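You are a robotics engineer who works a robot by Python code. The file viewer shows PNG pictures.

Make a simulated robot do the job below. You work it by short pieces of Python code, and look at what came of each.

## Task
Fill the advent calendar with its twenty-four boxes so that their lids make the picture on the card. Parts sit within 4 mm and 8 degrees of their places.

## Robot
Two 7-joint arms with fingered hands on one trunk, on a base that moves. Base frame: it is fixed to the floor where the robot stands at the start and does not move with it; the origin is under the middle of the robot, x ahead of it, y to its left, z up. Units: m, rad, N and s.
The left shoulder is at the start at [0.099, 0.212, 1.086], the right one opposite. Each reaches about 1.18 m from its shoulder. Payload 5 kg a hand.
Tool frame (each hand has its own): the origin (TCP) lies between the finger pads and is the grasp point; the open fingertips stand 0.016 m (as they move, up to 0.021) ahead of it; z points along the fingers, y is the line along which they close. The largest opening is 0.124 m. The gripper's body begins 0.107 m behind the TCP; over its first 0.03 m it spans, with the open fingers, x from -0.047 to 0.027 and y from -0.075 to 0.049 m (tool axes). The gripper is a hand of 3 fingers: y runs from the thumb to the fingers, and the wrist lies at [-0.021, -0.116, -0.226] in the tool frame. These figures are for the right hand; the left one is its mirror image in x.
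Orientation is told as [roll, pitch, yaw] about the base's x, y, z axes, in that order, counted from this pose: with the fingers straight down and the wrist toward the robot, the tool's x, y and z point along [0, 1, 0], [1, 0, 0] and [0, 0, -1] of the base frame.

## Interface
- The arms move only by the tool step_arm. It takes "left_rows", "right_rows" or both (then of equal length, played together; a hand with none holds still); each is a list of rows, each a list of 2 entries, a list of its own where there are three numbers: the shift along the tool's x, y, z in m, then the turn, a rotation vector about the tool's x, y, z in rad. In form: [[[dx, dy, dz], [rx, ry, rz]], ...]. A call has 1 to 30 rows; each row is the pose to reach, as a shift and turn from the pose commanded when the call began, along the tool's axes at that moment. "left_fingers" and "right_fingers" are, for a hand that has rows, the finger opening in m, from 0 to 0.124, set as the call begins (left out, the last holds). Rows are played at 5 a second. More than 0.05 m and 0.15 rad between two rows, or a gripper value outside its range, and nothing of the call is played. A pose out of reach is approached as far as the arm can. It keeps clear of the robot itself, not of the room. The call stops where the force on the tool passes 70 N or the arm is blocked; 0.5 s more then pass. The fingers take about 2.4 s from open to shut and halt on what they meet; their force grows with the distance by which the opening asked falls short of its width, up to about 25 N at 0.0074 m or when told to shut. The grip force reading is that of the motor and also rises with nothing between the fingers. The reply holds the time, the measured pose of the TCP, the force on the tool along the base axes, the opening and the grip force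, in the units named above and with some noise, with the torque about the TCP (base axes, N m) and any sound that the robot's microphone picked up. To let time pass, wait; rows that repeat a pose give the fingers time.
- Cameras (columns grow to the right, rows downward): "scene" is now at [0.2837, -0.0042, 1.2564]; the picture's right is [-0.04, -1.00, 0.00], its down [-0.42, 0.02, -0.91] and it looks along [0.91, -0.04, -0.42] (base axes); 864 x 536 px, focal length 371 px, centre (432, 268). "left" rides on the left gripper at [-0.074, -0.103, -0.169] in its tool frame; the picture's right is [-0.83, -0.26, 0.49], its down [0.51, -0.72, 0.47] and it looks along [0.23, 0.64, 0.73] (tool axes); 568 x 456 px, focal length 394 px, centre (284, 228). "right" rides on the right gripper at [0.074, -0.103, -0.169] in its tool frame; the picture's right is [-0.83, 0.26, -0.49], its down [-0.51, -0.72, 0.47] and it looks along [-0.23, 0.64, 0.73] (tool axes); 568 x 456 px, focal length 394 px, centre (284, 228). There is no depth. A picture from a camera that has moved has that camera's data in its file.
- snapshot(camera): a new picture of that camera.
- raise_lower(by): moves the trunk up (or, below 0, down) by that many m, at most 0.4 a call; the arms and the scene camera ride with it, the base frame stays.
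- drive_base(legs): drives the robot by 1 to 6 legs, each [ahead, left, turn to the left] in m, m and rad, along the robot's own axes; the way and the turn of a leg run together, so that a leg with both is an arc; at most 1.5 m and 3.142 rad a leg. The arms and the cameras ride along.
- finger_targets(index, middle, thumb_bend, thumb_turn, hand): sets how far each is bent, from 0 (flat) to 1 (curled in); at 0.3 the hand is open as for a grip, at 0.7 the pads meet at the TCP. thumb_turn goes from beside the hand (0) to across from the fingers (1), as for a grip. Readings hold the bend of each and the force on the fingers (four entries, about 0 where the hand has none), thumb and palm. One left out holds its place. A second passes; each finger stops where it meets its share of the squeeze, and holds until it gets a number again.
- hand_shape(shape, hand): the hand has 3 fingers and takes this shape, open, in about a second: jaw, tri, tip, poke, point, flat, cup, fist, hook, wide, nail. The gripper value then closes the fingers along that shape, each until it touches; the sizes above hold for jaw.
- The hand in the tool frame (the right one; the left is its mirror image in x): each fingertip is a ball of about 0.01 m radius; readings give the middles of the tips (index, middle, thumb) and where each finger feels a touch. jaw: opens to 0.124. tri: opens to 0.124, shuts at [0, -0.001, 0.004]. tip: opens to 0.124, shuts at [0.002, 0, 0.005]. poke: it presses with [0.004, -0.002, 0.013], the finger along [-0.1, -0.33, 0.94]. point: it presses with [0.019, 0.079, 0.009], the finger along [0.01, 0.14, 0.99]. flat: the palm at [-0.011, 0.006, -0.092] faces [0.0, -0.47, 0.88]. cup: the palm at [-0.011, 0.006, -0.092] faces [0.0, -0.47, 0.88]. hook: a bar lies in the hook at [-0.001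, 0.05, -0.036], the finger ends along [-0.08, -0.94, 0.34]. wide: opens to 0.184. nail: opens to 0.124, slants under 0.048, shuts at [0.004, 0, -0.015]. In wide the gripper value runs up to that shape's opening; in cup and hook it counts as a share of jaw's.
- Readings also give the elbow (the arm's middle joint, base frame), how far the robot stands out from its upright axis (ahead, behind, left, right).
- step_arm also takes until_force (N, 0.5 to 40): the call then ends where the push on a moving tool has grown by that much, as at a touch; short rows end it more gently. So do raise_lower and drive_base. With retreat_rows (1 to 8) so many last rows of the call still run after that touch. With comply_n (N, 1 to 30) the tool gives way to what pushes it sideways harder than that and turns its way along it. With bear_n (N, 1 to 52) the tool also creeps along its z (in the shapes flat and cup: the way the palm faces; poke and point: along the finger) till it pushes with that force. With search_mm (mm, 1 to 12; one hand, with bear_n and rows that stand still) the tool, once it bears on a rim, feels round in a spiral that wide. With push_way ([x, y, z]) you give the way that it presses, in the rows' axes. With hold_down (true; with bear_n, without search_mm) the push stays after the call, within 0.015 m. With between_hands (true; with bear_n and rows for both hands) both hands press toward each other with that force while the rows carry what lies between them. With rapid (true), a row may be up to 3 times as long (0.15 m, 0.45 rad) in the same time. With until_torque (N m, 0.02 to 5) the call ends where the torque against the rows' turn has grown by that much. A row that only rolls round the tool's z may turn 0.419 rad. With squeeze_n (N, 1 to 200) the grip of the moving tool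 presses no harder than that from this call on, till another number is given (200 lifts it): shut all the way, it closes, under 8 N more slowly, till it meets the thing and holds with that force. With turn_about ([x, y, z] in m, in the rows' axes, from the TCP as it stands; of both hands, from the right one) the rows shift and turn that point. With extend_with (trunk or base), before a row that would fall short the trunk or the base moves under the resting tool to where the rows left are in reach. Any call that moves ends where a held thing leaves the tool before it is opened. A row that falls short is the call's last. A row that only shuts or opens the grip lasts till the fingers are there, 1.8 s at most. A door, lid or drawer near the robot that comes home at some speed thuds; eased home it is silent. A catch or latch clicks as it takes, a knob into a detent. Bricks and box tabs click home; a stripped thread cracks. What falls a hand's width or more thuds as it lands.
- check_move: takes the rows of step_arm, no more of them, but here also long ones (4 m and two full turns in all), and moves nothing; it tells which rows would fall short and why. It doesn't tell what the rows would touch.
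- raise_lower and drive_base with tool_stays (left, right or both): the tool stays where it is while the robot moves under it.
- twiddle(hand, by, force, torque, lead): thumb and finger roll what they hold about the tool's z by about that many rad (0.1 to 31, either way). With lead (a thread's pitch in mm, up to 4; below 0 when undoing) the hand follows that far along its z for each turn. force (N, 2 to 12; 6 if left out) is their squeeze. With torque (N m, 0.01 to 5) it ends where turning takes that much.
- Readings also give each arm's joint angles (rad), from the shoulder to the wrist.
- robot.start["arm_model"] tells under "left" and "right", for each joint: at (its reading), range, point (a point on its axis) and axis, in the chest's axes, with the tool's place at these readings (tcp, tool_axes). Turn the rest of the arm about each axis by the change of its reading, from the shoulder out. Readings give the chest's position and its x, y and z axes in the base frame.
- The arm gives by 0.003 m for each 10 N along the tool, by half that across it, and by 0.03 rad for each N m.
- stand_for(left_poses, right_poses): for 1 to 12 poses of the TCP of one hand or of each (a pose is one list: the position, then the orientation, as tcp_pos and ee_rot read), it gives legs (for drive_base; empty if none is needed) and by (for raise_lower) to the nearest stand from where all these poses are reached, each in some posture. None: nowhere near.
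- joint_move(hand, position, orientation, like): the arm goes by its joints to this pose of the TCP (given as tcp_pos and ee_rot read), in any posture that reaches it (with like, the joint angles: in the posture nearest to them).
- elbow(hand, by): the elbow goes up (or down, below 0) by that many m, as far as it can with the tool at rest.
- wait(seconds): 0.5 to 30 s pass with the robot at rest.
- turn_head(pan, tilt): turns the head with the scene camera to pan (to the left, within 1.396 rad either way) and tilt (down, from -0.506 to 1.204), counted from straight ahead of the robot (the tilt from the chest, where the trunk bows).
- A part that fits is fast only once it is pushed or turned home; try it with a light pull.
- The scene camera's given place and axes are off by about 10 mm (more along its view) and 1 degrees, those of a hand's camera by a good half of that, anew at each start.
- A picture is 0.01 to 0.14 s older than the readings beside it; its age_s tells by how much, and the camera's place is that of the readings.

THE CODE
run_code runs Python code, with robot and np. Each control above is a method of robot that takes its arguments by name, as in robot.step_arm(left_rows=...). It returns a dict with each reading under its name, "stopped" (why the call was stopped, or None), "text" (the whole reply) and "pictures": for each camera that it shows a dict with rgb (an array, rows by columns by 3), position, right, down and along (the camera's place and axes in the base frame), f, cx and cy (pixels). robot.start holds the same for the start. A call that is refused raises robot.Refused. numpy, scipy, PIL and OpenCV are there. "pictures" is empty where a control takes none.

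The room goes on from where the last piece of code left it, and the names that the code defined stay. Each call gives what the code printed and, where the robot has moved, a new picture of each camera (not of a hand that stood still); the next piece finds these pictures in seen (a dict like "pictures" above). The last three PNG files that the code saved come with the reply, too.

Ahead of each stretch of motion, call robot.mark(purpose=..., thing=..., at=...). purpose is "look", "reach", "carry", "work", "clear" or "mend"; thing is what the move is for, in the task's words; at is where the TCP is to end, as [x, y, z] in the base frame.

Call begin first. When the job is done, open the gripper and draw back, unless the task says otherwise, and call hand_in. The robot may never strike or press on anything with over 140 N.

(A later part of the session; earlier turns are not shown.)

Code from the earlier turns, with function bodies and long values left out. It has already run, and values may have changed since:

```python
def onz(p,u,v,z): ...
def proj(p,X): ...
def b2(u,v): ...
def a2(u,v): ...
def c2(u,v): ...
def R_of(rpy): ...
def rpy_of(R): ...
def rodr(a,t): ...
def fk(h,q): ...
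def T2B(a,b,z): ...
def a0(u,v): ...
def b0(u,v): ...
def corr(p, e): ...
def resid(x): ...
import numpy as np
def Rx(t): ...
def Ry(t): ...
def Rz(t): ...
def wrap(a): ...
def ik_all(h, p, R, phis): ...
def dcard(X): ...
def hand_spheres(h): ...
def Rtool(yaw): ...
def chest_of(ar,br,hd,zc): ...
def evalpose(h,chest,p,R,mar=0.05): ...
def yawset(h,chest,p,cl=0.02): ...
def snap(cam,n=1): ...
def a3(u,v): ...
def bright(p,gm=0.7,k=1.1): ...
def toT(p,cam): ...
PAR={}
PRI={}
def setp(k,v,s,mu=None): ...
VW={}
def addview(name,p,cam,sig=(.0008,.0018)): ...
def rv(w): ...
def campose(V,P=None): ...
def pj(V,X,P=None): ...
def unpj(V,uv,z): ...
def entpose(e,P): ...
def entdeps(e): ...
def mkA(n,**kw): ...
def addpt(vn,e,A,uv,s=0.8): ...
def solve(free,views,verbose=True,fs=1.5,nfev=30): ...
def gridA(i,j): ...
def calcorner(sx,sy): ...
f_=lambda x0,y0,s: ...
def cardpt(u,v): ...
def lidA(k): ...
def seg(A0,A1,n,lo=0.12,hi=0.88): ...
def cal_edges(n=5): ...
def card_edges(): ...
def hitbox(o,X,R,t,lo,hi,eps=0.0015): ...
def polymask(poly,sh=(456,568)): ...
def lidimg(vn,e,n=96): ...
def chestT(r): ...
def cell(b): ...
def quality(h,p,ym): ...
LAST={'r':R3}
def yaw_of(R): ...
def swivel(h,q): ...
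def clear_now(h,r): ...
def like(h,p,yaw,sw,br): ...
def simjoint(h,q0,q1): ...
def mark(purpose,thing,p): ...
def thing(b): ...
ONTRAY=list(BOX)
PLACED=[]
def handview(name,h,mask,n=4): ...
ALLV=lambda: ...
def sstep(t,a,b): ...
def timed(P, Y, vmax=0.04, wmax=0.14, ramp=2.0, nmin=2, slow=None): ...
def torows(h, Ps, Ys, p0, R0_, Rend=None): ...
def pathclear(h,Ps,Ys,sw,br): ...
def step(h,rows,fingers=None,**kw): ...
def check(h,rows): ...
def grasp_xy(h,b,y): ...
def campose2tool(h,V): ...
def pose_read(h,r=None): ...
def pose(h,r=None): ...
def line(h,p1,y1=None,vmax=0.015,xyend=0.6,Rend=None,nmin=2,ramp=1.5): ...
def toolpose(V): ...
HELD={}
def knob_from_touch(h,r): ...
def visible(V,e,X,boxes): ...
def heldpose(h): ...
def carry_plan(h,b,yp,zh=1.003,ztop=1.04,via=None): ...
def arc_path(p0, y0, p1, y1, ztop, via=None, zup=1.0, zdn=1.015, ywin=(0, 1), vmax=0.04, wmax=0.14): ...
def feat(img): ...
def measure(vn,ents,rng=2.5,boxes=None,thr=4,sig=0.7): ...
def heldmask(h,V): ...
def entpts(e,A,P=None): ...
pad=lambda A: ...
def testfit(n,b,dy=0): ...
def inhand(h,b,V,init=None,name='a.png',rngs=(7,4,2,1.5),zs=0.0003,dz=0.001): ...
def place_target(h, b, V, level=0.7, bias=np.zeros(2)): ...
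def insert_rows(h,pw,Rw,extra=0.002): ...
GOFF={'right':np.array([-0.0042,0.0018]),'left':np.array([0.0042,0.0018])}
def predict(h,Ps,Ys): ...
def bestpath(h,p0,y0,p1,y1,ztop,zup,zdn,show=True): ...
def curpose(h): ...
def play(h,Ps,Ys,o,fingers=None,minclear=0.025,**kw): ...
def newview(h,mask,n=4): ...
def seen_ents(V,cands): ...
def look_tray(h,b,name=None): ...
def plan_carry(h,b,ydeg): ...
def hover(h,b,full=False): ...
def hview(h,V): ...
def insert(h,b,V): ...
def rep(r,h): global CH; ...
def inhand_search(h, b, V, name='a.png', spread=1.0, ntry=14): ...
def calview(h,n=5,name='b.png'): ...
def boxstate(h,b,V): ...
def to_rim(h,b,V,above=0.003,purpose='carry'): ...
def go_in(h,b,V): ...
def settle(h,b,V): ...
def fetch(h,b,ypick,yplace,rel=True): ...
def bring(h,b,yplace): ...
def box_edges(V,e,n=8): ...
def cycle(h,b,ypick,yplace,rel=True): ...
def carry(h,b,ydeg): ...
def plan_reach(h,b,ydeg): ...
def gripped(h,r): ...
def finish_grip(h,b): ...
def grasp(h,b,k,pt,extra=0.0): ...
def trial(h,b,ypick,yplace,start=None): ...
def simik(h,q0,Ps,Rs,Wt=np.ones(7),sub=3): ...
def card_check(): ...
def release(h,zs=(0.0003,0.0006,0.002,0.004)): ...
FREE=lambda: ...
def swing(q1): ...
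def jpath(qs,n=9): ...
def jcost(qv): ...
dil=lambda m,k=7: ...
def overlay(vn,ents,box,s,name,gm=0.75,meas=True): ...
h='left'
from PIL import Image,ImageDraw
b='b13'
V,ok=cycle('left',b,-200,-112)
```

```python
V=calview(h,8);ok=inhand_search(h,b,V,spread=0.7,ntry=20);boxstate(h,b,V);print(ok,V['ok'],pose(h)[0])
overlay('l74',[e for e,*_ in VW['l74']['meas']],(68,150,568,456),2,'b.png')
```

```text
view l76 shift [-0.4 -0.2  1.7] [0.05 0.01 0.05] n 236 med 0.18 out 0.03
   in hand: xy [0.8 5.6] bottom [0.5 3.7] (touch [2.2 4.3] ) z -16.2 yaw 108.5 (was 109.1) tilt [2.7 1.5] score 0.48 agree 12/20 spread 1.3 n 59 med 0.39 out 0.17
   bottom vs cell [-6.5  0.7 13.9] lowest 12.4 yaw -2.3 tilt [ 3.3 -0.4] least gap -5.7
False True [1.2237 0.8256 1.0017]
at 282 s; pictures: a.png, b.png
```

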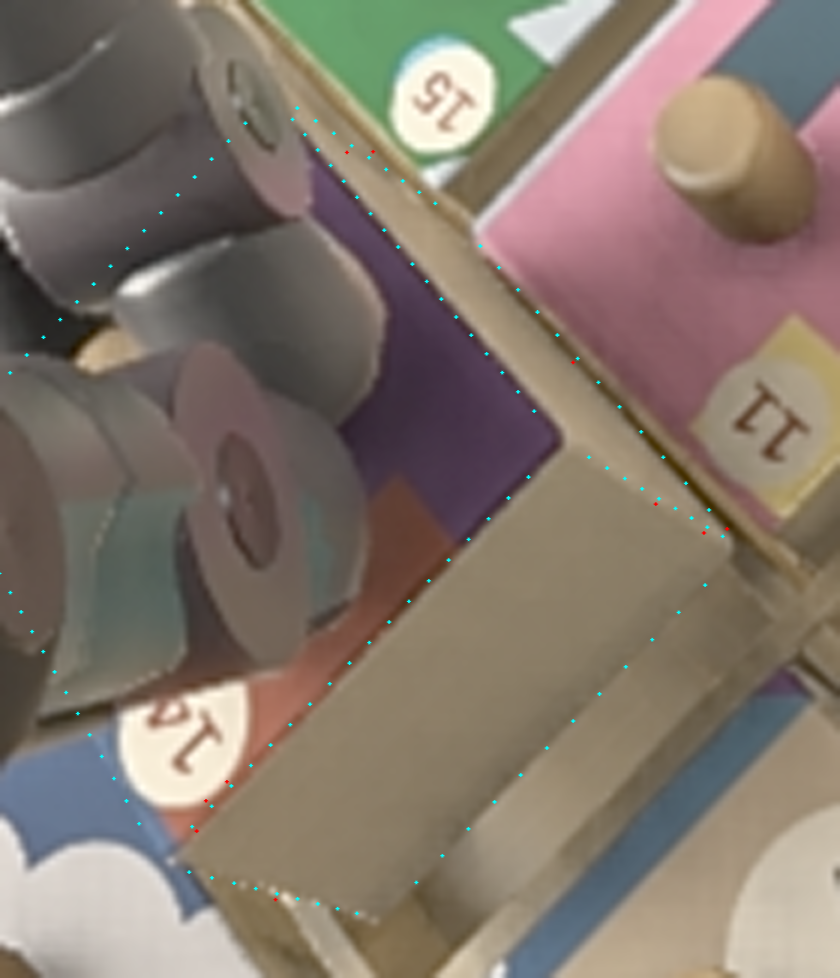

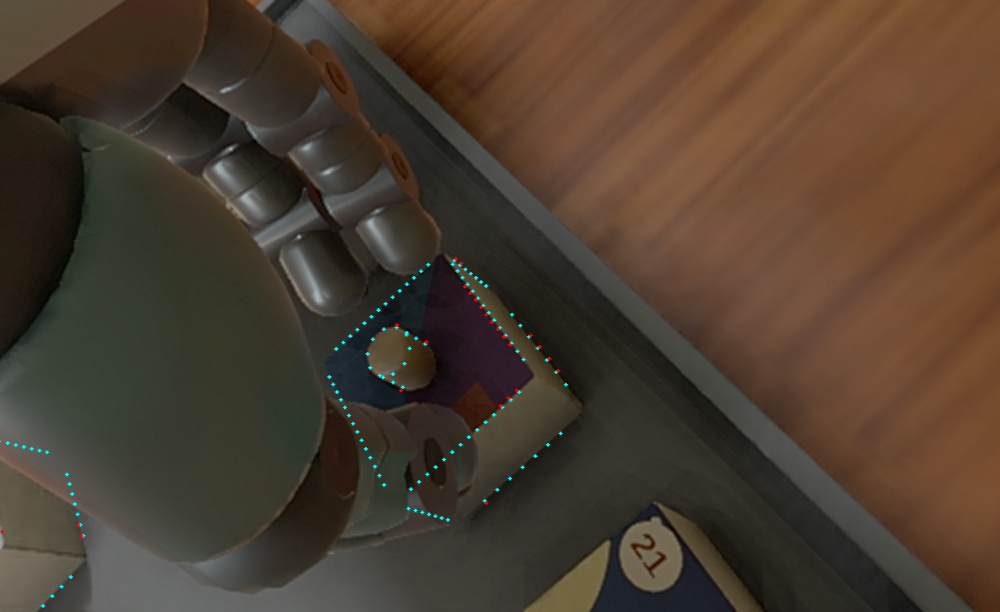

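```python
def zoomheld(h,V,name='a.png',box=(255,268,368,418),s=8,pl=(3,92)):
    W_=hview(h,V);A,D=box_edges(W_,'held');X=entpts('held',A);uv=pj(W_,X);del VW['H']
    x0,y0,x1,y1=box;im=V['img'][y0:y1,x0:x1].astype(float)
    lo,hi=np.percentile(im,pl);im=np.clip((im-lo)/(hi-lo),0,1)*255
    I=Image.fromarray(im.astype(np.uint8)).resize(((x1-x0)*s,(y1-y0)*s),Image.BICUBIC);d=ImageDraw.Draw(I)
    for u in uv:
        x,y=(u[0]-x0+.5)*s,(u[1]-y0+.5)*s;d.ellipse([x-1.5,y-1.5,x+1.5,y+1.5],fill=(0,255,255))
    I.save(name)
zoomheld(h,V)
```

```text
at 282 s; pictures: a.png
```

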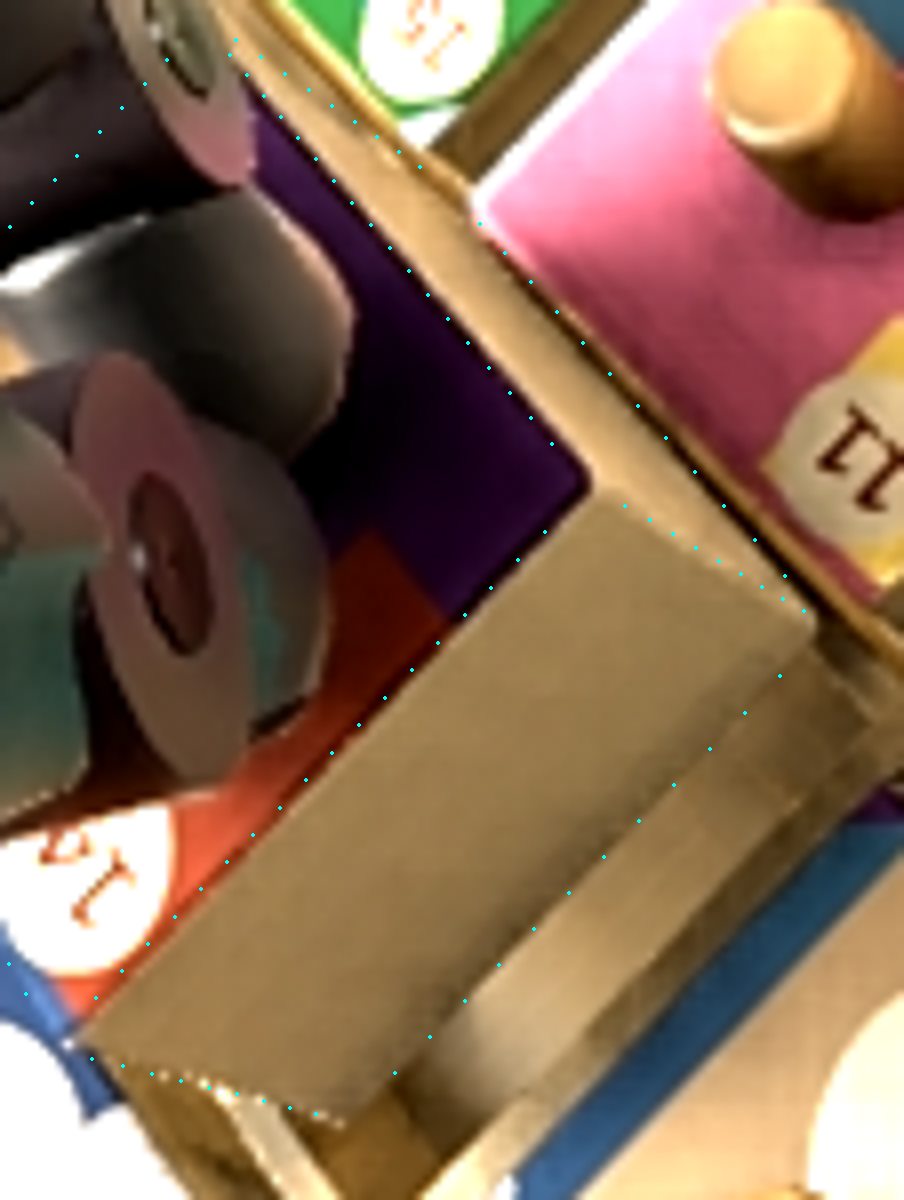

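```python
def inhand_pts(h,b,V,Z,box=(255,268),s=8,refine=True):
    # Z: list of (corner index k, bottom?, zoom xy); corner indices found by nearest projection
    W_=hview(h,V);dn=mkA(4,z={1:-1});cand=[lidA(k)+d for k in range(4) for d in (0*dn,dn)];uvc=pj(W_,entpts('held',np.array(cand)))
    for z in Z:
        uv=np.array(z)/s+np.array(box)-0.5;i=np.linalg.norm(uvc-uv,axis=1).argmin();W_['pts'].append(('held',cand[i],uv,0.5));print(i,(uv-uvc[i]).round(1))
    c0=HELD[h]['c'].copy();kn=knob_from_touch(h,LAST['r']);kn=GOFF[h] if kn is None else kn
    setp('held',c0,[.0012,.0012,.15,.0005,.06,.06],[kn[1],kn[0],c0[2],HELD[h]['z0'],0,0]);solve(['held'],['H'],verbose=False)
    def show():
        c=PAR['held'];bt=(np.array([c[0],c[1],c[3]])-(Rz(c[2])@Ry(c[4])@Rx(c[5]))[:,2]*PAR['bs'][1])[:2]
        print('xy',(c[:2]*1e3).round(1),'bottom',(bt*1e3).round(1),'z %.1f yaw %.1f'%(c[3]*1e3,np.degrees(c[2])),'tilt',np.degrees(c[4:]).round(1))
    show()
    if refine:
        for rng in (1.0,1.0): measure('H',['held'],rng=rng,sig=1.0);solve(['held'],['H'],verbose=False,fs=1)
        show()
    HELD[h]['c']=PAR['held'].copy();del VW['H']
inhand_pts(h,b,V,[(597,487),(75,1043),(819,627),(347,1126)])
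boxstate(h,b,V);zoomheld(h,V)
```

```text
6 [ 0.4 -0. ]
0 [ 2.8 -0.8]
7 [-1.2  0.1]
1 [-0.1  0.5]
xy [1.  5.6] bottom [0.6 4.3] z -16.5 yaw 109.1 tilt [1.8 1.3]
xy [0.8 5.7] bottom [0.5 4.2] z -16.4 yaw 109.3 tilt [2.1 1.1]
   bottom vs cell [-6.   0.4 13.7] lowest 12.4 yaw -1.6 tilt [2.7 0.1] least gap -4.9
at 282 s; pictures: a.png
```

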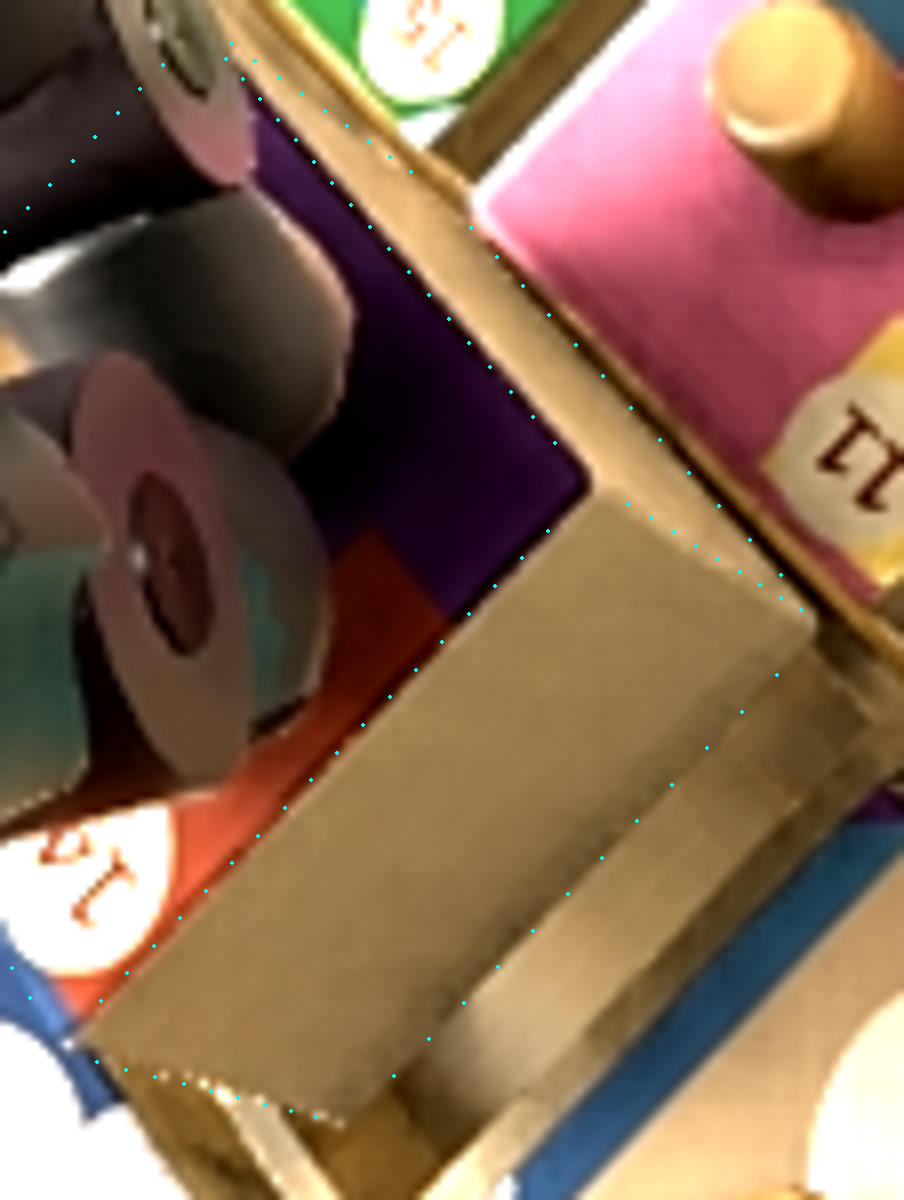

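```python
ok=settle(h,b,V);print(ok)
```

```text
move [  3.7  -0.8 -10.4] turn [ 1.1  2.2 -1.5]
t283.5 left stop: - p [1.2283 0.8236 0.9951] yaw -110.0 tilt [ 2.05 -1.27] F [0.3, 0.0, -0.5] w 0.0002 g 9.4
   q [1.796, 0.314, -2.023, 1.253, -0.674, 0.908, 1.728] swivel 115 clear hand 137 arm 121 chest z 1.374 {'left_touch': [[-0.0024, -0.0006, 0.0043], [0.01, 0.0069, 0.0048], [0.0018, -0.0043, 0.0044]]}
   view l77 shift [-0.5 -0.8 -2.1] [ 0.06 -0.02  0.03] n 249 med 0.22 out 0.07
   bottom vs cell [ 1.1 -2.   3.5] lowest 3.4 yaw -0.2 tilt [0.1 0. ] least gap -0.3
   move [-0.9  1.8 -0. ] turn [ 0.1 -0.3 -0.2]
t283.9 left stop: - p [1.226  0.8265 0.992 ] yaw -109.5 tilt [ 2.2  -0.64] F [-0.2, 0.1, -0.4] w 0.0002 g 10.5
   q [1.801, 0.316, -2.032, 1.262, -0.681, 0.899, 1.744] swivel 115 clear hand 133 arm 118 chest z 1.374 {'left_touch': [[-0.0013, 0.0009, 0.0039], [0.01, 0.0074, 0.005], [0.0018, -0.0035, 0.0039]]}
   view l78 shift [ 0.5 -1.6 -0. ] [0.01 0.02 0.11] n 231 med 0.23 out 0.06
   bottom vs cell [-0.2  0.6  2.4] lowest 2.2 yaw 0.3 tilt [-0.  -0.5] least gap 1.0
t286.9 left stop: stopped in row 11 (left hand): the force on the tool changed by as much as  p [1.227  0.8256 0.9637] yaw -109.6 tilt [ 2.1  -0.72] F [-0.2, 0.6, 0.0] w 0.0002 g 8.6
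   q [1.761, 0.304, -2.033, 1.234, -0.688, 0.885, 1.719] swivel 115 clear hand 138 arm 99 chest z 1.374 {'left_touch': [[-0.0023, -0.0001, 0.0036], [0.0095, 0.0073, 0.005], [0.0019, -0.0042, 0.004]]}
   view l79 shift [-0.1 -0.8 -0.5] [ 0.06 -0.    0.13] n 216 med 0.20 out 0.06
   shift asked [ 0.5 -0.3] lid vs cell mm [0.3 0.3 0.1]
True
at 287 s; pictures: scene, left, c.png
```

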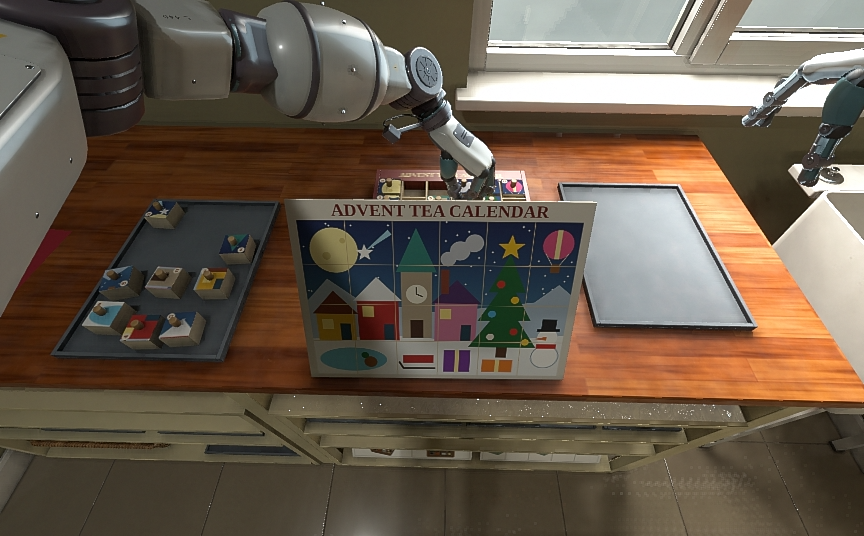

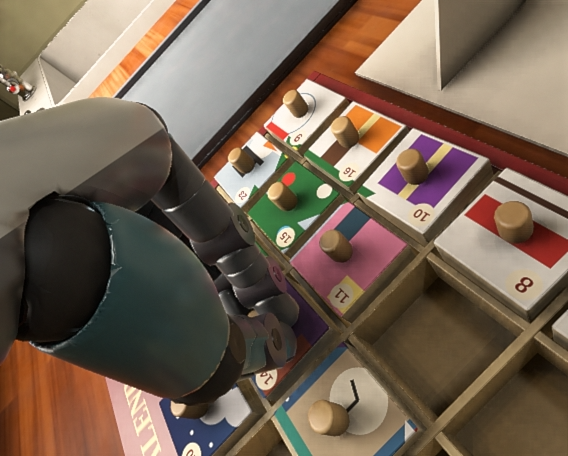

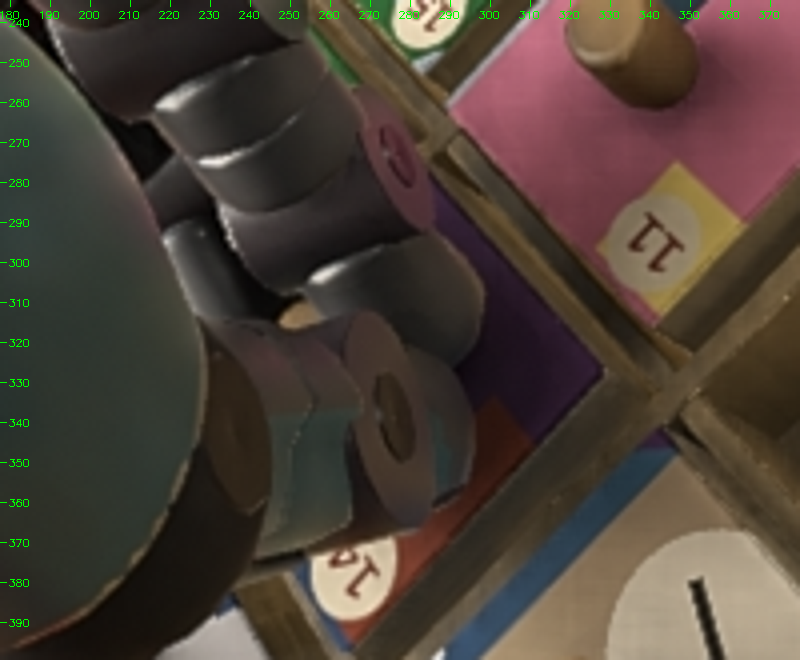

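```python
def tray_refit(V,b,ents,commit=False):
    n=V['name'];sv={k:PAR[k].copy() for k in (b,'v_'+n)};pr=PRI[b]
    def kk():
        pt,Rt_=toolpose(V);e=[m for m in V['meas'] if m[0]==b][0];rr=((pj(V,entpts(b,e[1]))-e[2])*e[3]).sum(1)
        return Rt_.T@(np.r_[PAR[b][:2],PAR['bz'][0]+0.0125]-pt),pt,np.median(np.abs(rr)),np.mean(np.abs(rr)>1),len(rr)
    k0=kk();setp(b,sv[b],[.001,.001,.04])
    for rng in (3,2,1.5):
        measure(n,ents,rng=rng);solve(['v_'+n,b],[n],verbose=False,nfev=5,fs=1.5)
    k1=kk();print('   refit',b,'knob',(k0[0][:2]*1e3).round(1),'->',(k1[0][:2]*1e3).round(1),'z %.1f->%.1f'%(k0[1][2]*1e3,k1[1][2]*1e3),'med %.2f->%.2f out %.2f->%.2f n %d'%(k0[2],k1[2],k0[3],k1[3],k1[4]),'d',((PAR[b]-sv[b])*[1e3,1e3,57.3]).round(1))
    if not commit:
        for k in sv: PAR[k]=sv[k]
    PRI[b]=pr;return k0,k1
print(PAR['b13'],PRI['b13'])
for vn,bb in (('l65','b35'),('l70','b14'),('l74','b13')):
    Vv=VW[vn];tray_refit(Vv,bb,[m[0] for m in Vv['meas']])
```

```text
[ 1.1292  1.4791 -1.6403] (array([ 1.1165,  1.4831, -1.6125]), array([0.03, 0.03, 0.3 ]))
   refit b35 knob [ 2.7 -1.1] -> [ 2.1 -1.2] z 962.8->962.5 med 0.50->0.36 out 0.09->0.04 n 55 d [ 0.1  0.6 -0.2]
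   refit b14 knob [5.  1.2] -> [5.8 2.2] z 957.8->958.1 med 0.76->0.62 out 0.40->0.23 n 48 d [-1.  -0.6 -1.3]
   refit b13 knob [ 5.4 -0.1] -> [ 6.  -0.5] z 964.1->964.1 med 0.93->0.29 out 0.38->0.09 n 56 d [-0.  -1.2  1. ]
at 287 s; pictures: none, as the robot has not moved
```

```python
_look_tray0=look_tray
def look_tray(h,b,name=None):
    V,k,pt=_look_tray0(h,b);old=PAR[b].copy();ov=PAR['v_'+V['name']].copy()
    k0,k1=tray_refit(V,b,[m[0] for m in V['meas']],commit=True)
    if k1[2]<k0[2] and np.linalg.norm(k1[0][:2]-k0[0][:2])<0.002: k,pt=k1[0],k1[1]
    else: PAR[b]=old;PAR['v_'+V['name']]=ov
    return V,k,pt
b='b22'
V,ok=cycle('left',b,-195,-106)
```

```text
plan: rows 20 bow 0.00 ywin (0, 1) | clear hand 94 arm 107 | swivel 109..115 end 112 | margins [0.98 0.69 0.33 0.9  1.53 0.25 1.27] err 0.0
   check: every row is in reach
t289.4 left stop: - p [1.2264 0.8238 0.9682] yaw -109.5 tilt [ 1.5  -0.78] F [-0.5, 0.4, 0.8] w 0.035 g 0.1
   q [1.765, 0.302, -2.03, 1.23, -0.682, 0.897, 1.723] swivel 115 clear hand 138 arm 101 chest z 1.374 {}
   plan: rows 20 bow 0.00 ywin (0, 1) | clear hand 94 arm 110 | swivel 109..115 end 112 | margins [0.98 0.69 0.33 0.91 1.53 0.25 1.27] err 0.0
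   check: every row is in reach
t293.8 left stop: - p [1.043  1.3987 0.9589] yaw -194.9 tilt [ 0.2  -0.09] F [0.6, 0.1, -0.9] w 0.035 g 0.0
   q [1.918, 1.042, -2.22, 1.604, -1.339, 1.698, 0.218] swivel 111 clear hand 223 arm 228 chest z 1.372 {}
   view l80 shift [ 1.1  0.9 -0.2] knob in tool [6.8 3. ] TCP over lid 16.7 med 0.71 out 0.33
   refit b22 knob [6.8 3. ] -> [6.5 2.6] z 958.7->958.6 med 0.71->0.38 out 0.33->0.09 n 47 d [0.5 0.3 4.1]
t295.6 left stop: - p [1.0416 1.3971 0.9599] yaw -195.0 tilt [ 0.21 -0.08] F [0.7, -0.4, 0.5] w 0.0005 g 6.9
   q [1.92, 1.047, -2.22, 1.613, -1.34, 1.7, 0.223] swivel 111 clear hand 221 arm 226 chest z 1.371 {'left_touch': [[-0.0003, 0.0017, 0.0054], [0.0113, 0.0065, 0.0047], [0.002, -0.0043, 0.0028]]}
   fingers [3.4, 3.7, 0.0, 0.1, 4.8, 0.0]
   place yaw -107
   plan: rows 19 bow 0.00 ywin (0, 1) | clear hand 68 arm 116 | swivel 108..115 end 115 | margins [0.95 0.87 0.35 1.19 1.53 0.2  1.15] err 0.0
   check: every row is in reach
t299.9 left stop: - p [1.1728 0.88   1.0027] yaw -107.0 tilt [-0.51 -1.23] F [0.2, 0.3, -0.1] w 0.0001 g 7.2
   q [1.857, 0.473, -2.061, 1.487, -0.698, 0.843, 1.817] swivel 115 clear hand 82 arm 116 chest z 1.372 {'left_touch': [None, [0.0105, 0.0058, 0.0049], [0.0027, -0.004, 0.0033]]}
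   target [1.1732 0.8806 1.0035] fingers [0.0, 6.5, 0.1, 0.0, 6.9, 0.0]
   view l81 shift [ 0.4  0.9 -0.1] [0.   0.1  0.11] n 280 med 0.37 out 0.14
   in hand: xy [1.2 5.2] bottom [-0.5  4. ] (touch [1.8 4.2] ) z -16.7 yaw 109.4 (was 106.5) tilt [1.  3.3] score 0.45 agree 5/14 spread 0.1 n 64 med 0.39 out 0.28
   bottom vs cell [-0.4  0.9 12.6] lowest 11.0 yaw 2.9 tilt [ 1.7 -2. ] least gap -0.3
fit ok False
NOT YET b22
at 300 s; pictures: scene, left, b.png, a.png
```

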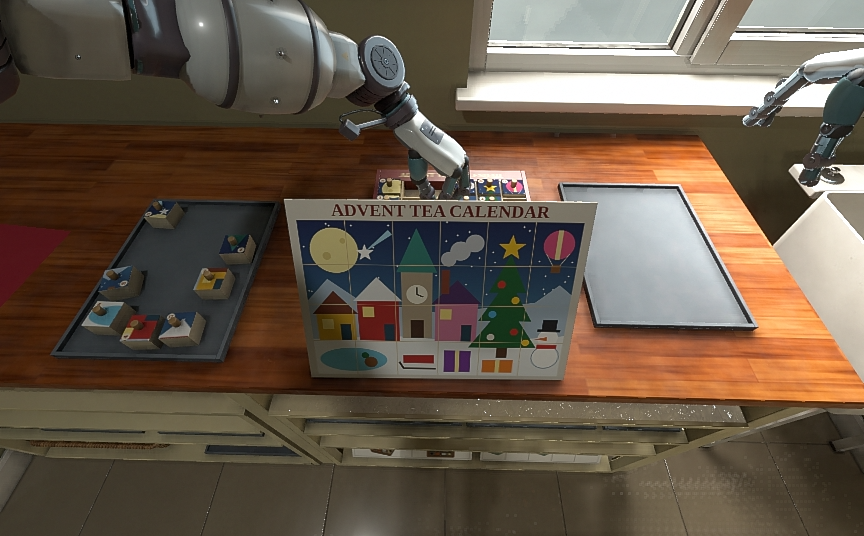

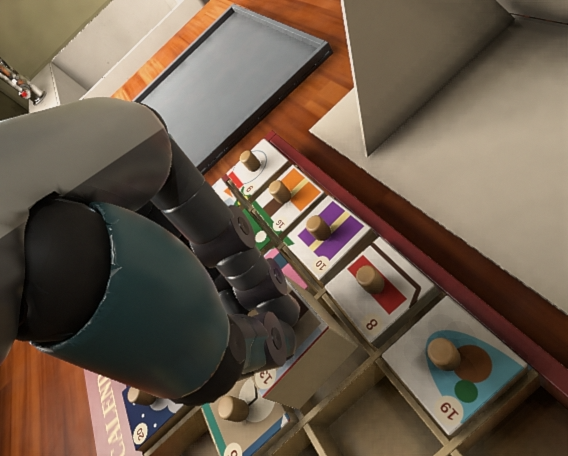

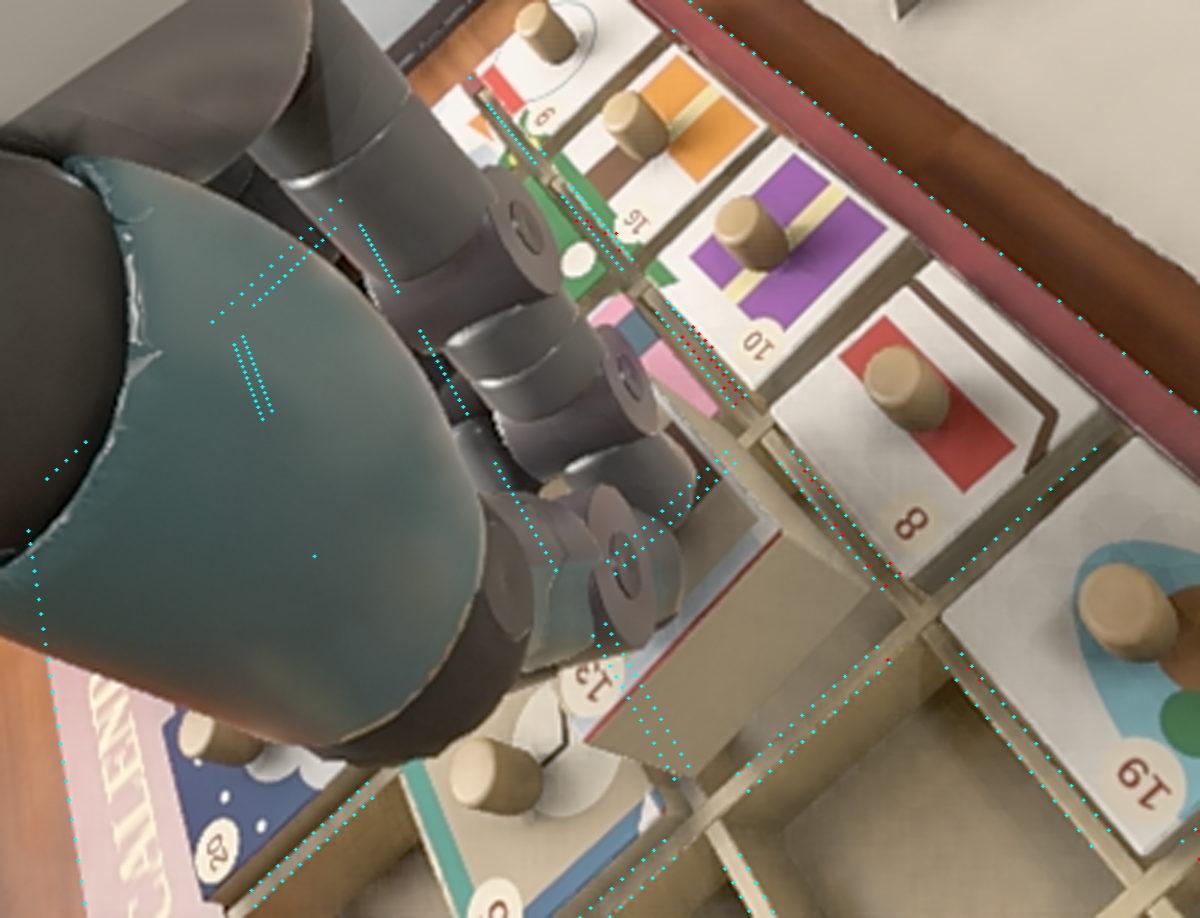

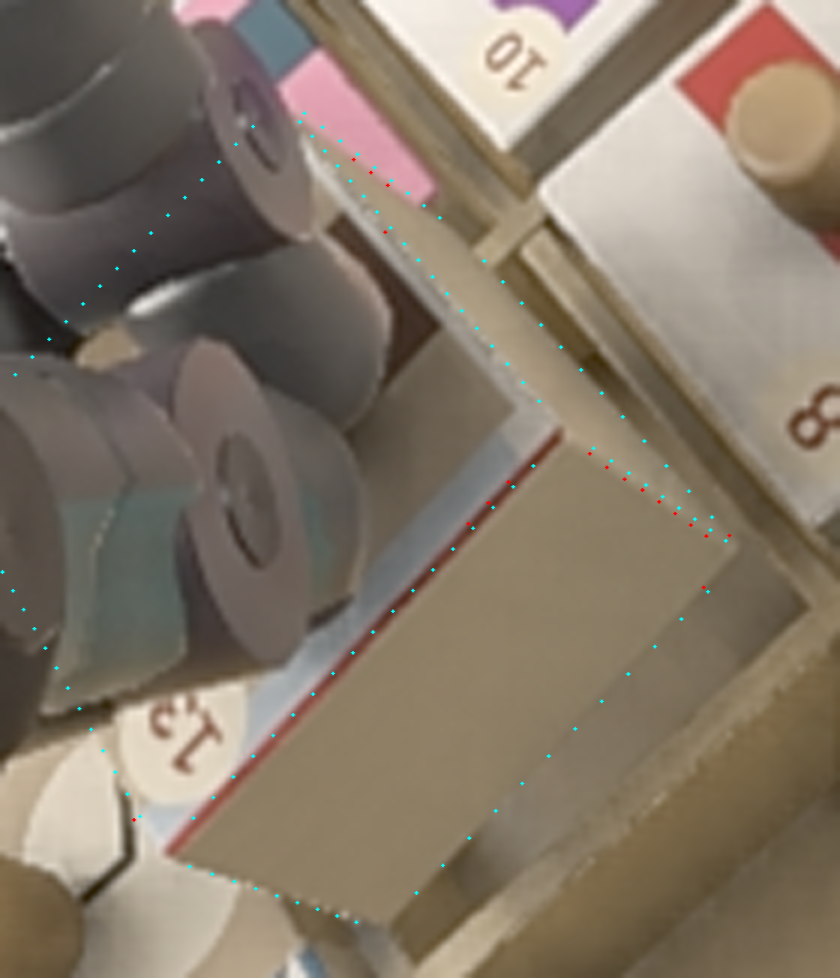

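```python
print(GOFF)
V=calview(h,8)
inhand_pts(h,b,V,[(566,433),(166,853),(741,545),(385,926)],box=(235,255),s=6)
boxstate(h,b,V);zoomheld(h,V);overlay(V['name'],['cal'],(250,180,480,456),5,'b.png')
```

```text
{'right': array([-0.0042,  0.0018]), 'left': array([0.0042, 0.0018])}
   view l82 shift [ 0.3  0.8 -0.1] [0.01 0.08 0.1 ] n 274 med 0.36 out 0.15
6 [-0.7  0.2]
0 [ 0.9 -0.6]
7 [-0.6 -1.5]
1 [ 0.8 -0.7]
xy [1.3 5.5] bottom [0.1 4. ] z -16.7 yaw 109.8 tilt [1.7 2.5]
xy [1.5 5.4] bottom [-0.3  4. ] z -16.6 yaw 110.5 tilt [1.1 3.4]
   bottom vs cell [-0.5  0.7 12.7] lowest 11.0 yaw 4.0 tilt [ 1.9 -2.1] least gap -0.5
at 300 s; pictures: a.png, b.png
```

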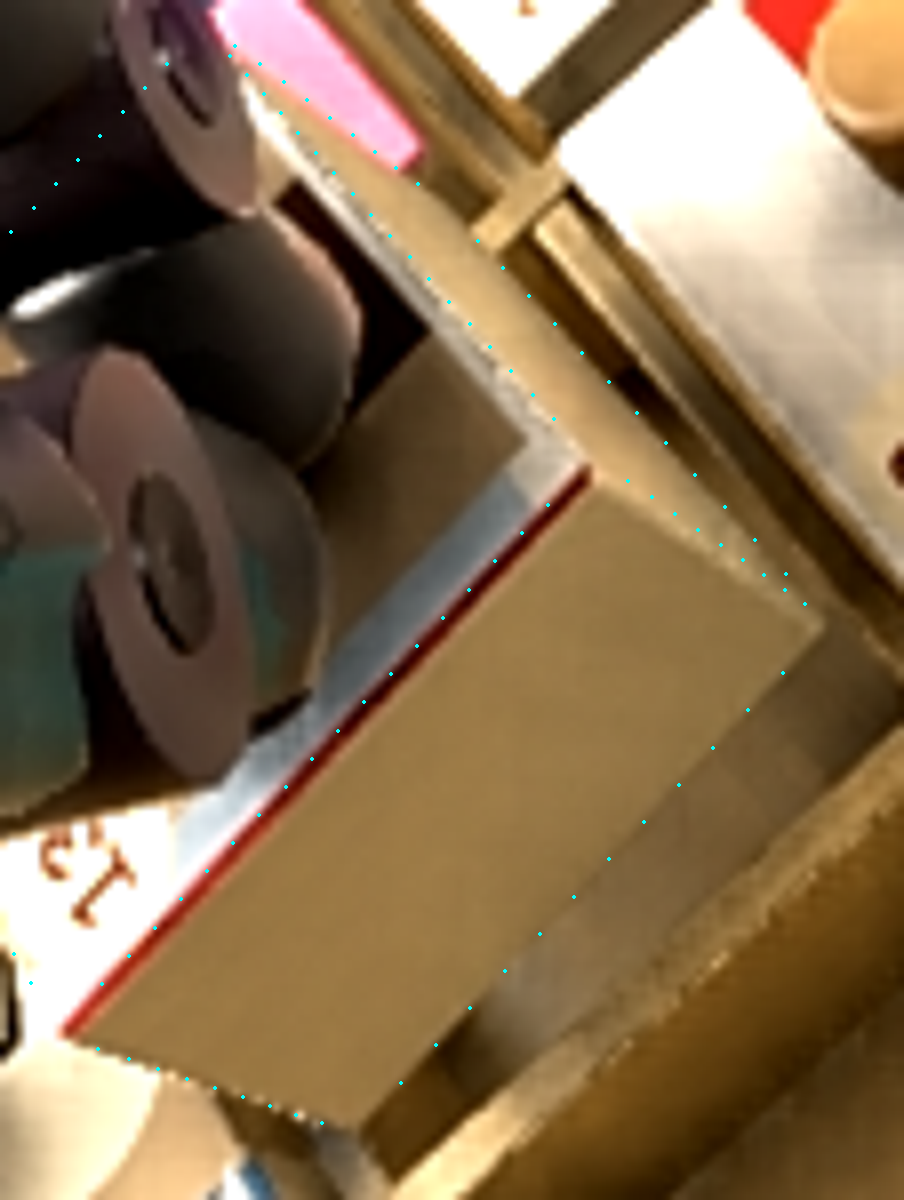

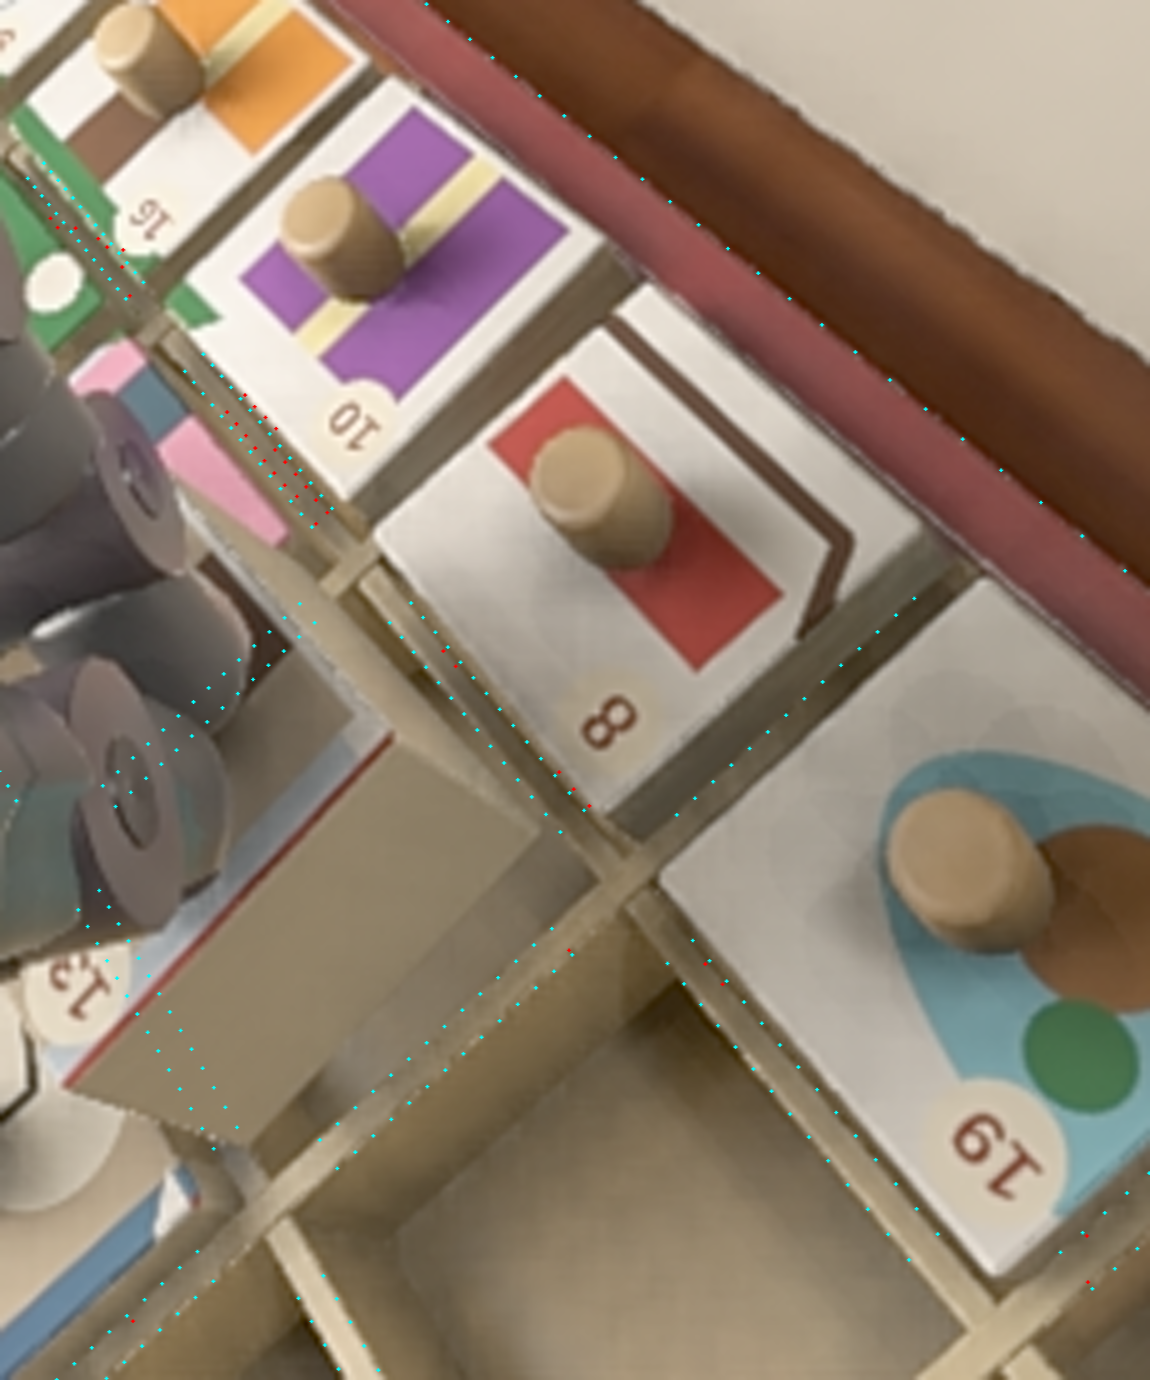

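```python
def inhand_lines(h,b,V,Z,box=(255,268),s=8):
    # Z: list of zoom points lying on box edges; each is tied to the nearest visible model edge
    W_=hview(h,V);c0=HELD[h]['c'].copy();kn=knob_from_touch(h,LAST['r']);kn=GOFF[h] if kn is None else kn
    setp('held',c0,[.0015,.0015,.15,.0007,.06,.06],[kn[1],kn[0],c0[2],HELD[h]['z0'],0,0]);uvz=np.array(Z,float)/s+np.array(box)-0.5
    for it in range(2):
        A,D=box_edges(W_,'held');uv=pj(W_,entpts('held',A));tg=pj(W_,entpts('held',A+0.01*D))-uv;tg/=np.linalg.norm(tg,axis=1)[:,None];n=np.stack([-tg[:,1],tg[:,0]],1)
        i=np.linalg.norm(uvz[:,None]-uv[None],axis=2).argmin(1);W_['meas']=[('held',A[i],uvz,n[i],np.full(len(i),0.4))];solve(['held'],['H'],verbose=False)
    rr=((pj(W_,entpts('held',A[i]))-uvz)*n[i]).sum(1);c=PAR['held'];bt=(np.array([c[0],c[1],c[3]])-(Rz(c[2])@Ry(c[4])@Rx(c[5]))[:,2]*PAR['bs'][1])[:2]
    print('xy',(c[:2]*1e3).round(1),'bottom',(bt*1e3).round(1),'z %.1f yaw %.1f'%(c[3]*1e3,np.degrees(c[2])),'tilt',np.degrees(c[4:]).round(1),'res',rr.round(1))
    HELD[h]['c']=c.copy();del VW['H']
inhand_lines(h,b,V,[(520,554),(340,746),(150,955),(660,518),(745,574),(150,1064),(290,1110),(740,718),(580,890),(420,1062),(520,295),(610,386),(700,488),(330,172),(500,362),(310,112),(370,152)])
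boxstate(h,b,V);zoomheld(h,V)
```

```text
xy [1.2 5.6] bottom [0.2 4.6] z -17.3 yaw 110.4 tilt [1. 2.] res [-0.1 -0.2  0.3 -0.8 -0.6  0.8  0.4 -0.   0.1  0.2 -0.2  0.3 -0.1  0.2  0.1 -0.5  0.1]
   bottom vs cell [-0.  0. 12.] lowest 10.9 yaw 3.9 tilt [ 1.8 -0.7] least gap 0.1
at 300 s; pictures: a.png
```

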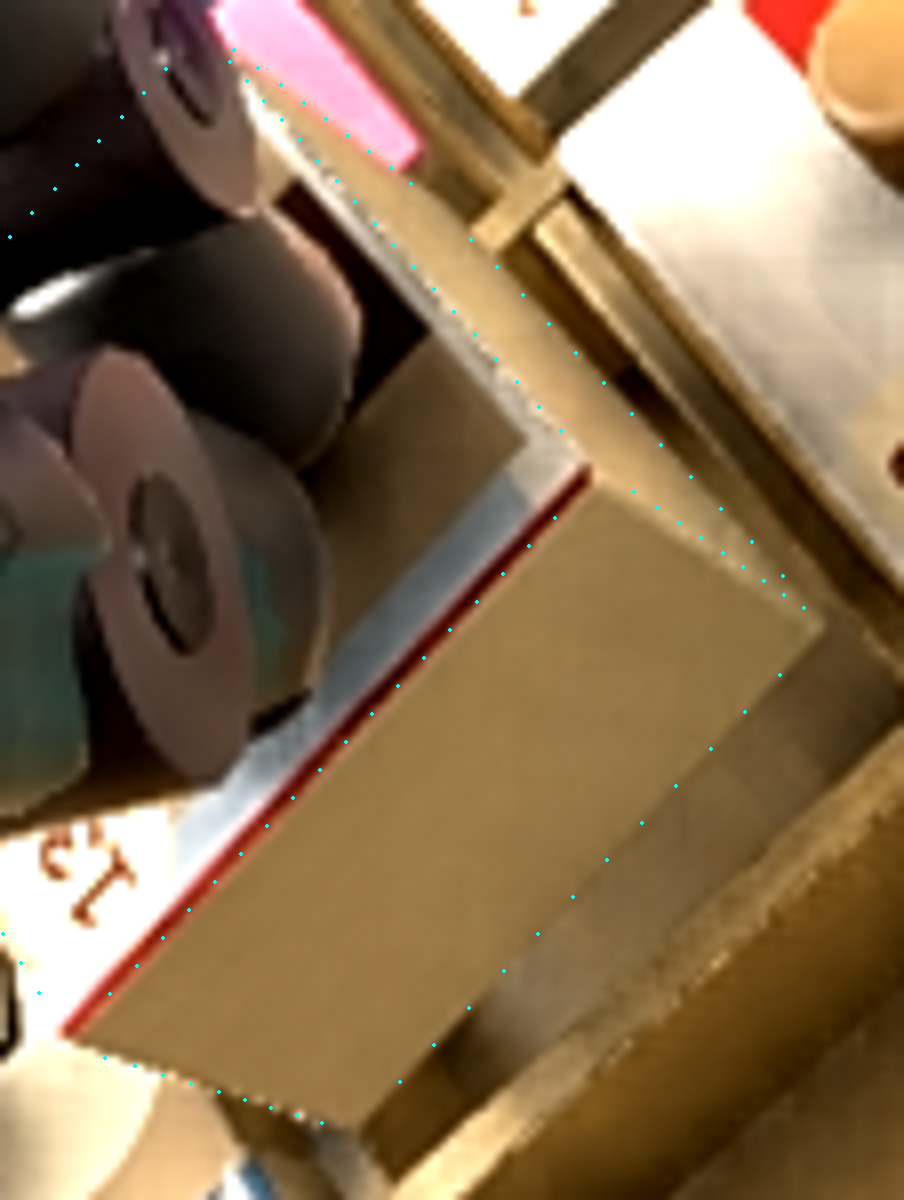

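```python
HELD[h]['c'][1]-=0.0002;HELD[h]['c'][2]-=np.radians(0.3)
GOFF['left']=np.array([0.0034,0.0018])
ok=settle(h,b,V);print(ok)
```

```text
move [-1.   0.6 -8.7] turn [0.  1.5 3.6]
t301.6 left stop: - p [1.1715 0.8803 0.9945] yaw -110.4 tilt [ 1.05 -1.7 ] F [0.4, 0.3, -0.1] w 0.0001 g 7.1
   q [1.843, 0.469, -2.065, 1.482, -0.696, 0.848, 1.744] swivel 115 clear hand 84 arm 109 chest z 1.372 {'left_touch': [None, [0.0109, 0.0064, 0.0041], [0.0014, -0.0036, 0.0036]]}
   view l83 shift [ 0.5  0.2 -0.6] [0.01 0.01 0.02] n 238 med 0.28 out 0.09
   bottom vs cell [ 0.  -1.   3.5] lowest 3.3 yaw 0.1 tilt [-0.  -0.3] least gap 0.7
t304.0 left stop: - p [1.173  0.88   0.9624] yaw -110.5 tilt [ 1.08 -1.71] F [-0.5, 0.4, -0.2] w 0.0001 g 6.6
   q [1.799, 0.459, -2.068, 1.454, -0.707, 0.831, 1.717] swivel 115 clear hand 91 arm 90 chest z 1.372 {'left_touch': [None, [0.0103, 0.0058, 0.0038], [0.0026, -0.0046, 0.0045]]}
   view l84 shift [-0.2  0.9  1.1] [0.02 0.03 0.09] n 188 med 0.29 out 0.07
   shift asked [0.1 1. ] lid vs cell mm [ 0.8 -0.7 -0.5]
True
at 304 s; pictures: scene, left, c.png
```

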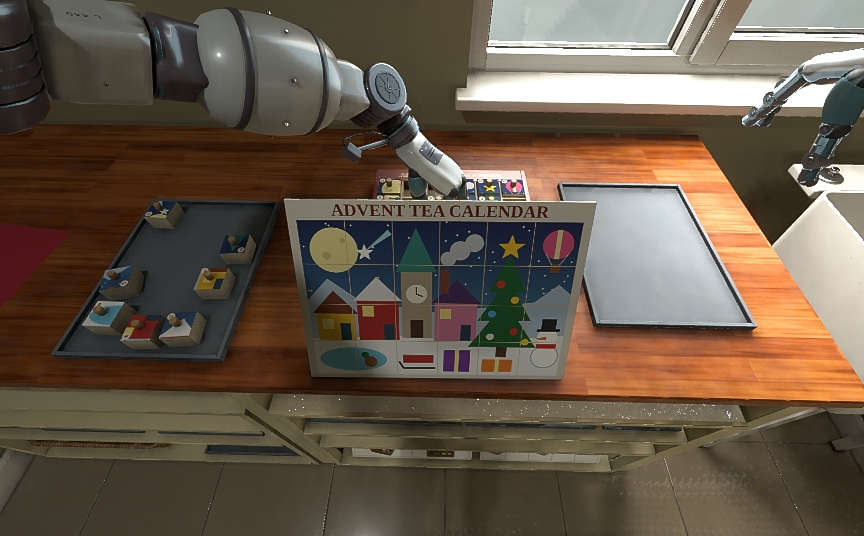

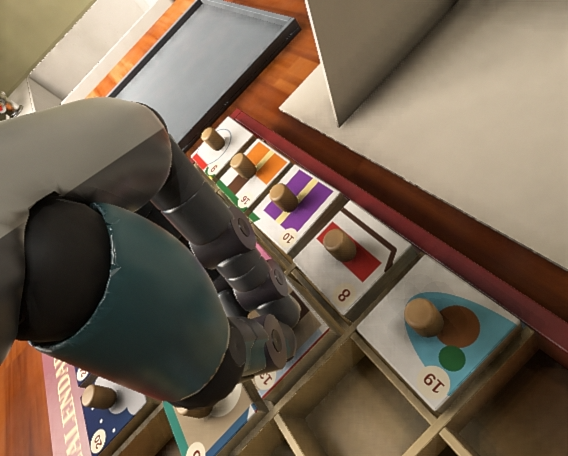

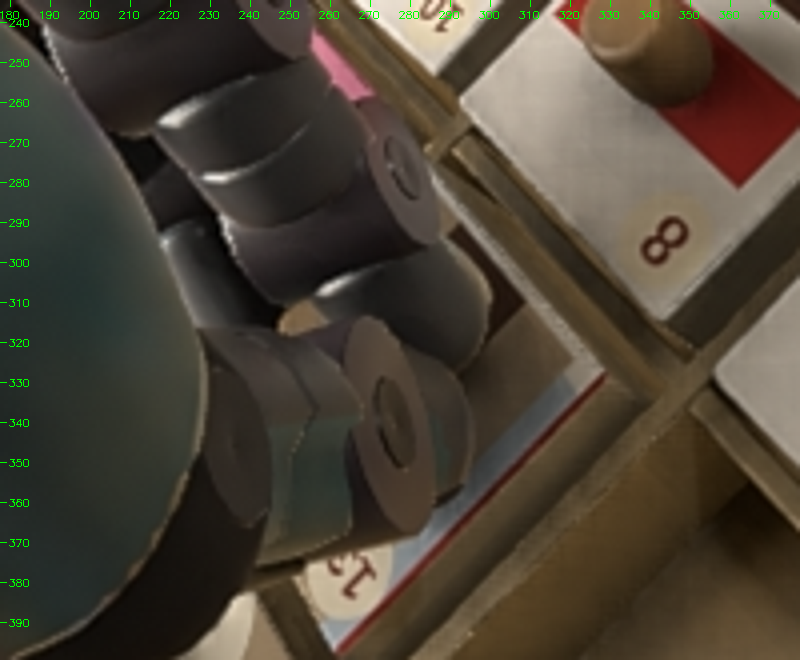

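```python
print({k:np.degrees(PAR[k][2]).round(1) for k in ONTRAY},{k:PAR[k][:2].round(3) for k in ONTRAY})
s1=trial('left','b15',-265,-105)
s2=trial('left','b02',-281,-110,start=s1)
```

```text
{'b01': np.float64(84.2), 'b02': np.float64(-176.3), 'b15': np.float64(-164.9), 'b20': np.float64(0.5), 'b30': np.float64(-2.5), 'b21': np.float64(90.7), 'b11': np.float64(4.5)} {'b01': array([1.217, 1.477]), 'b02': array([1.121, 1.288]), 'b15': array([1.038, 1.482]), 'b20': array([1.037, 1.305]), 'b30': array([0.963, 1.467]), 'b21': array([0.936, 1.39 ]), 'b11': array([0.941, 1.328])}
b15 pick -265
   plan: rows 24 bow 0.00 ywin (0, 1) | clear hand 85 arm 99 | swivel 108..116 end 110 | margins [0.79 0.84 0.12 1.14 0.76 0.26 1.25] err 0.0
      q [ 2.12  1.24 -2.45  1.9  -2.1   1.51 -0.72] max step 0.16
   place -105
   plan: rows 27 bow 0.00 ywin (0, 1) | clear hand 83 arm 100 | swivel 106..118 end 118 | margins [0.75 0.49 0.12 0.76 0.77 0.22 1.11] err 0.0
      q [ 1.74  0.09 -2.04  1.06 -0.64  0.86  1.85] max step 0.17
b02 pick -281
   plan: rows 26 bow 0.00 ywin (0, 1) | clear hand 43 arm 48 | swivel 114..120 end 120 | margins [0.86 0.49 0.16 0.77 0.85 0.26 1.14] err 0.0
      q [ 2.05  0.85 -2.4   1.92 -2.01  1.45 -0.62] max step 0.13
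   place -110
   plan: rows 27 bow 0.00 ywin (0, 1) | clear hand 45 arm 50 | swivel 114..120 end 115 | margins [0.83 0.66 0.16 0.65 0.86 0.21 1.39] err 0.0
      q [ 1.72  0.26 -2.02  0.95 -0.6   1.09  1.57] max step 0.12
at 304 s; pictures: none, as the robot has not moved
```

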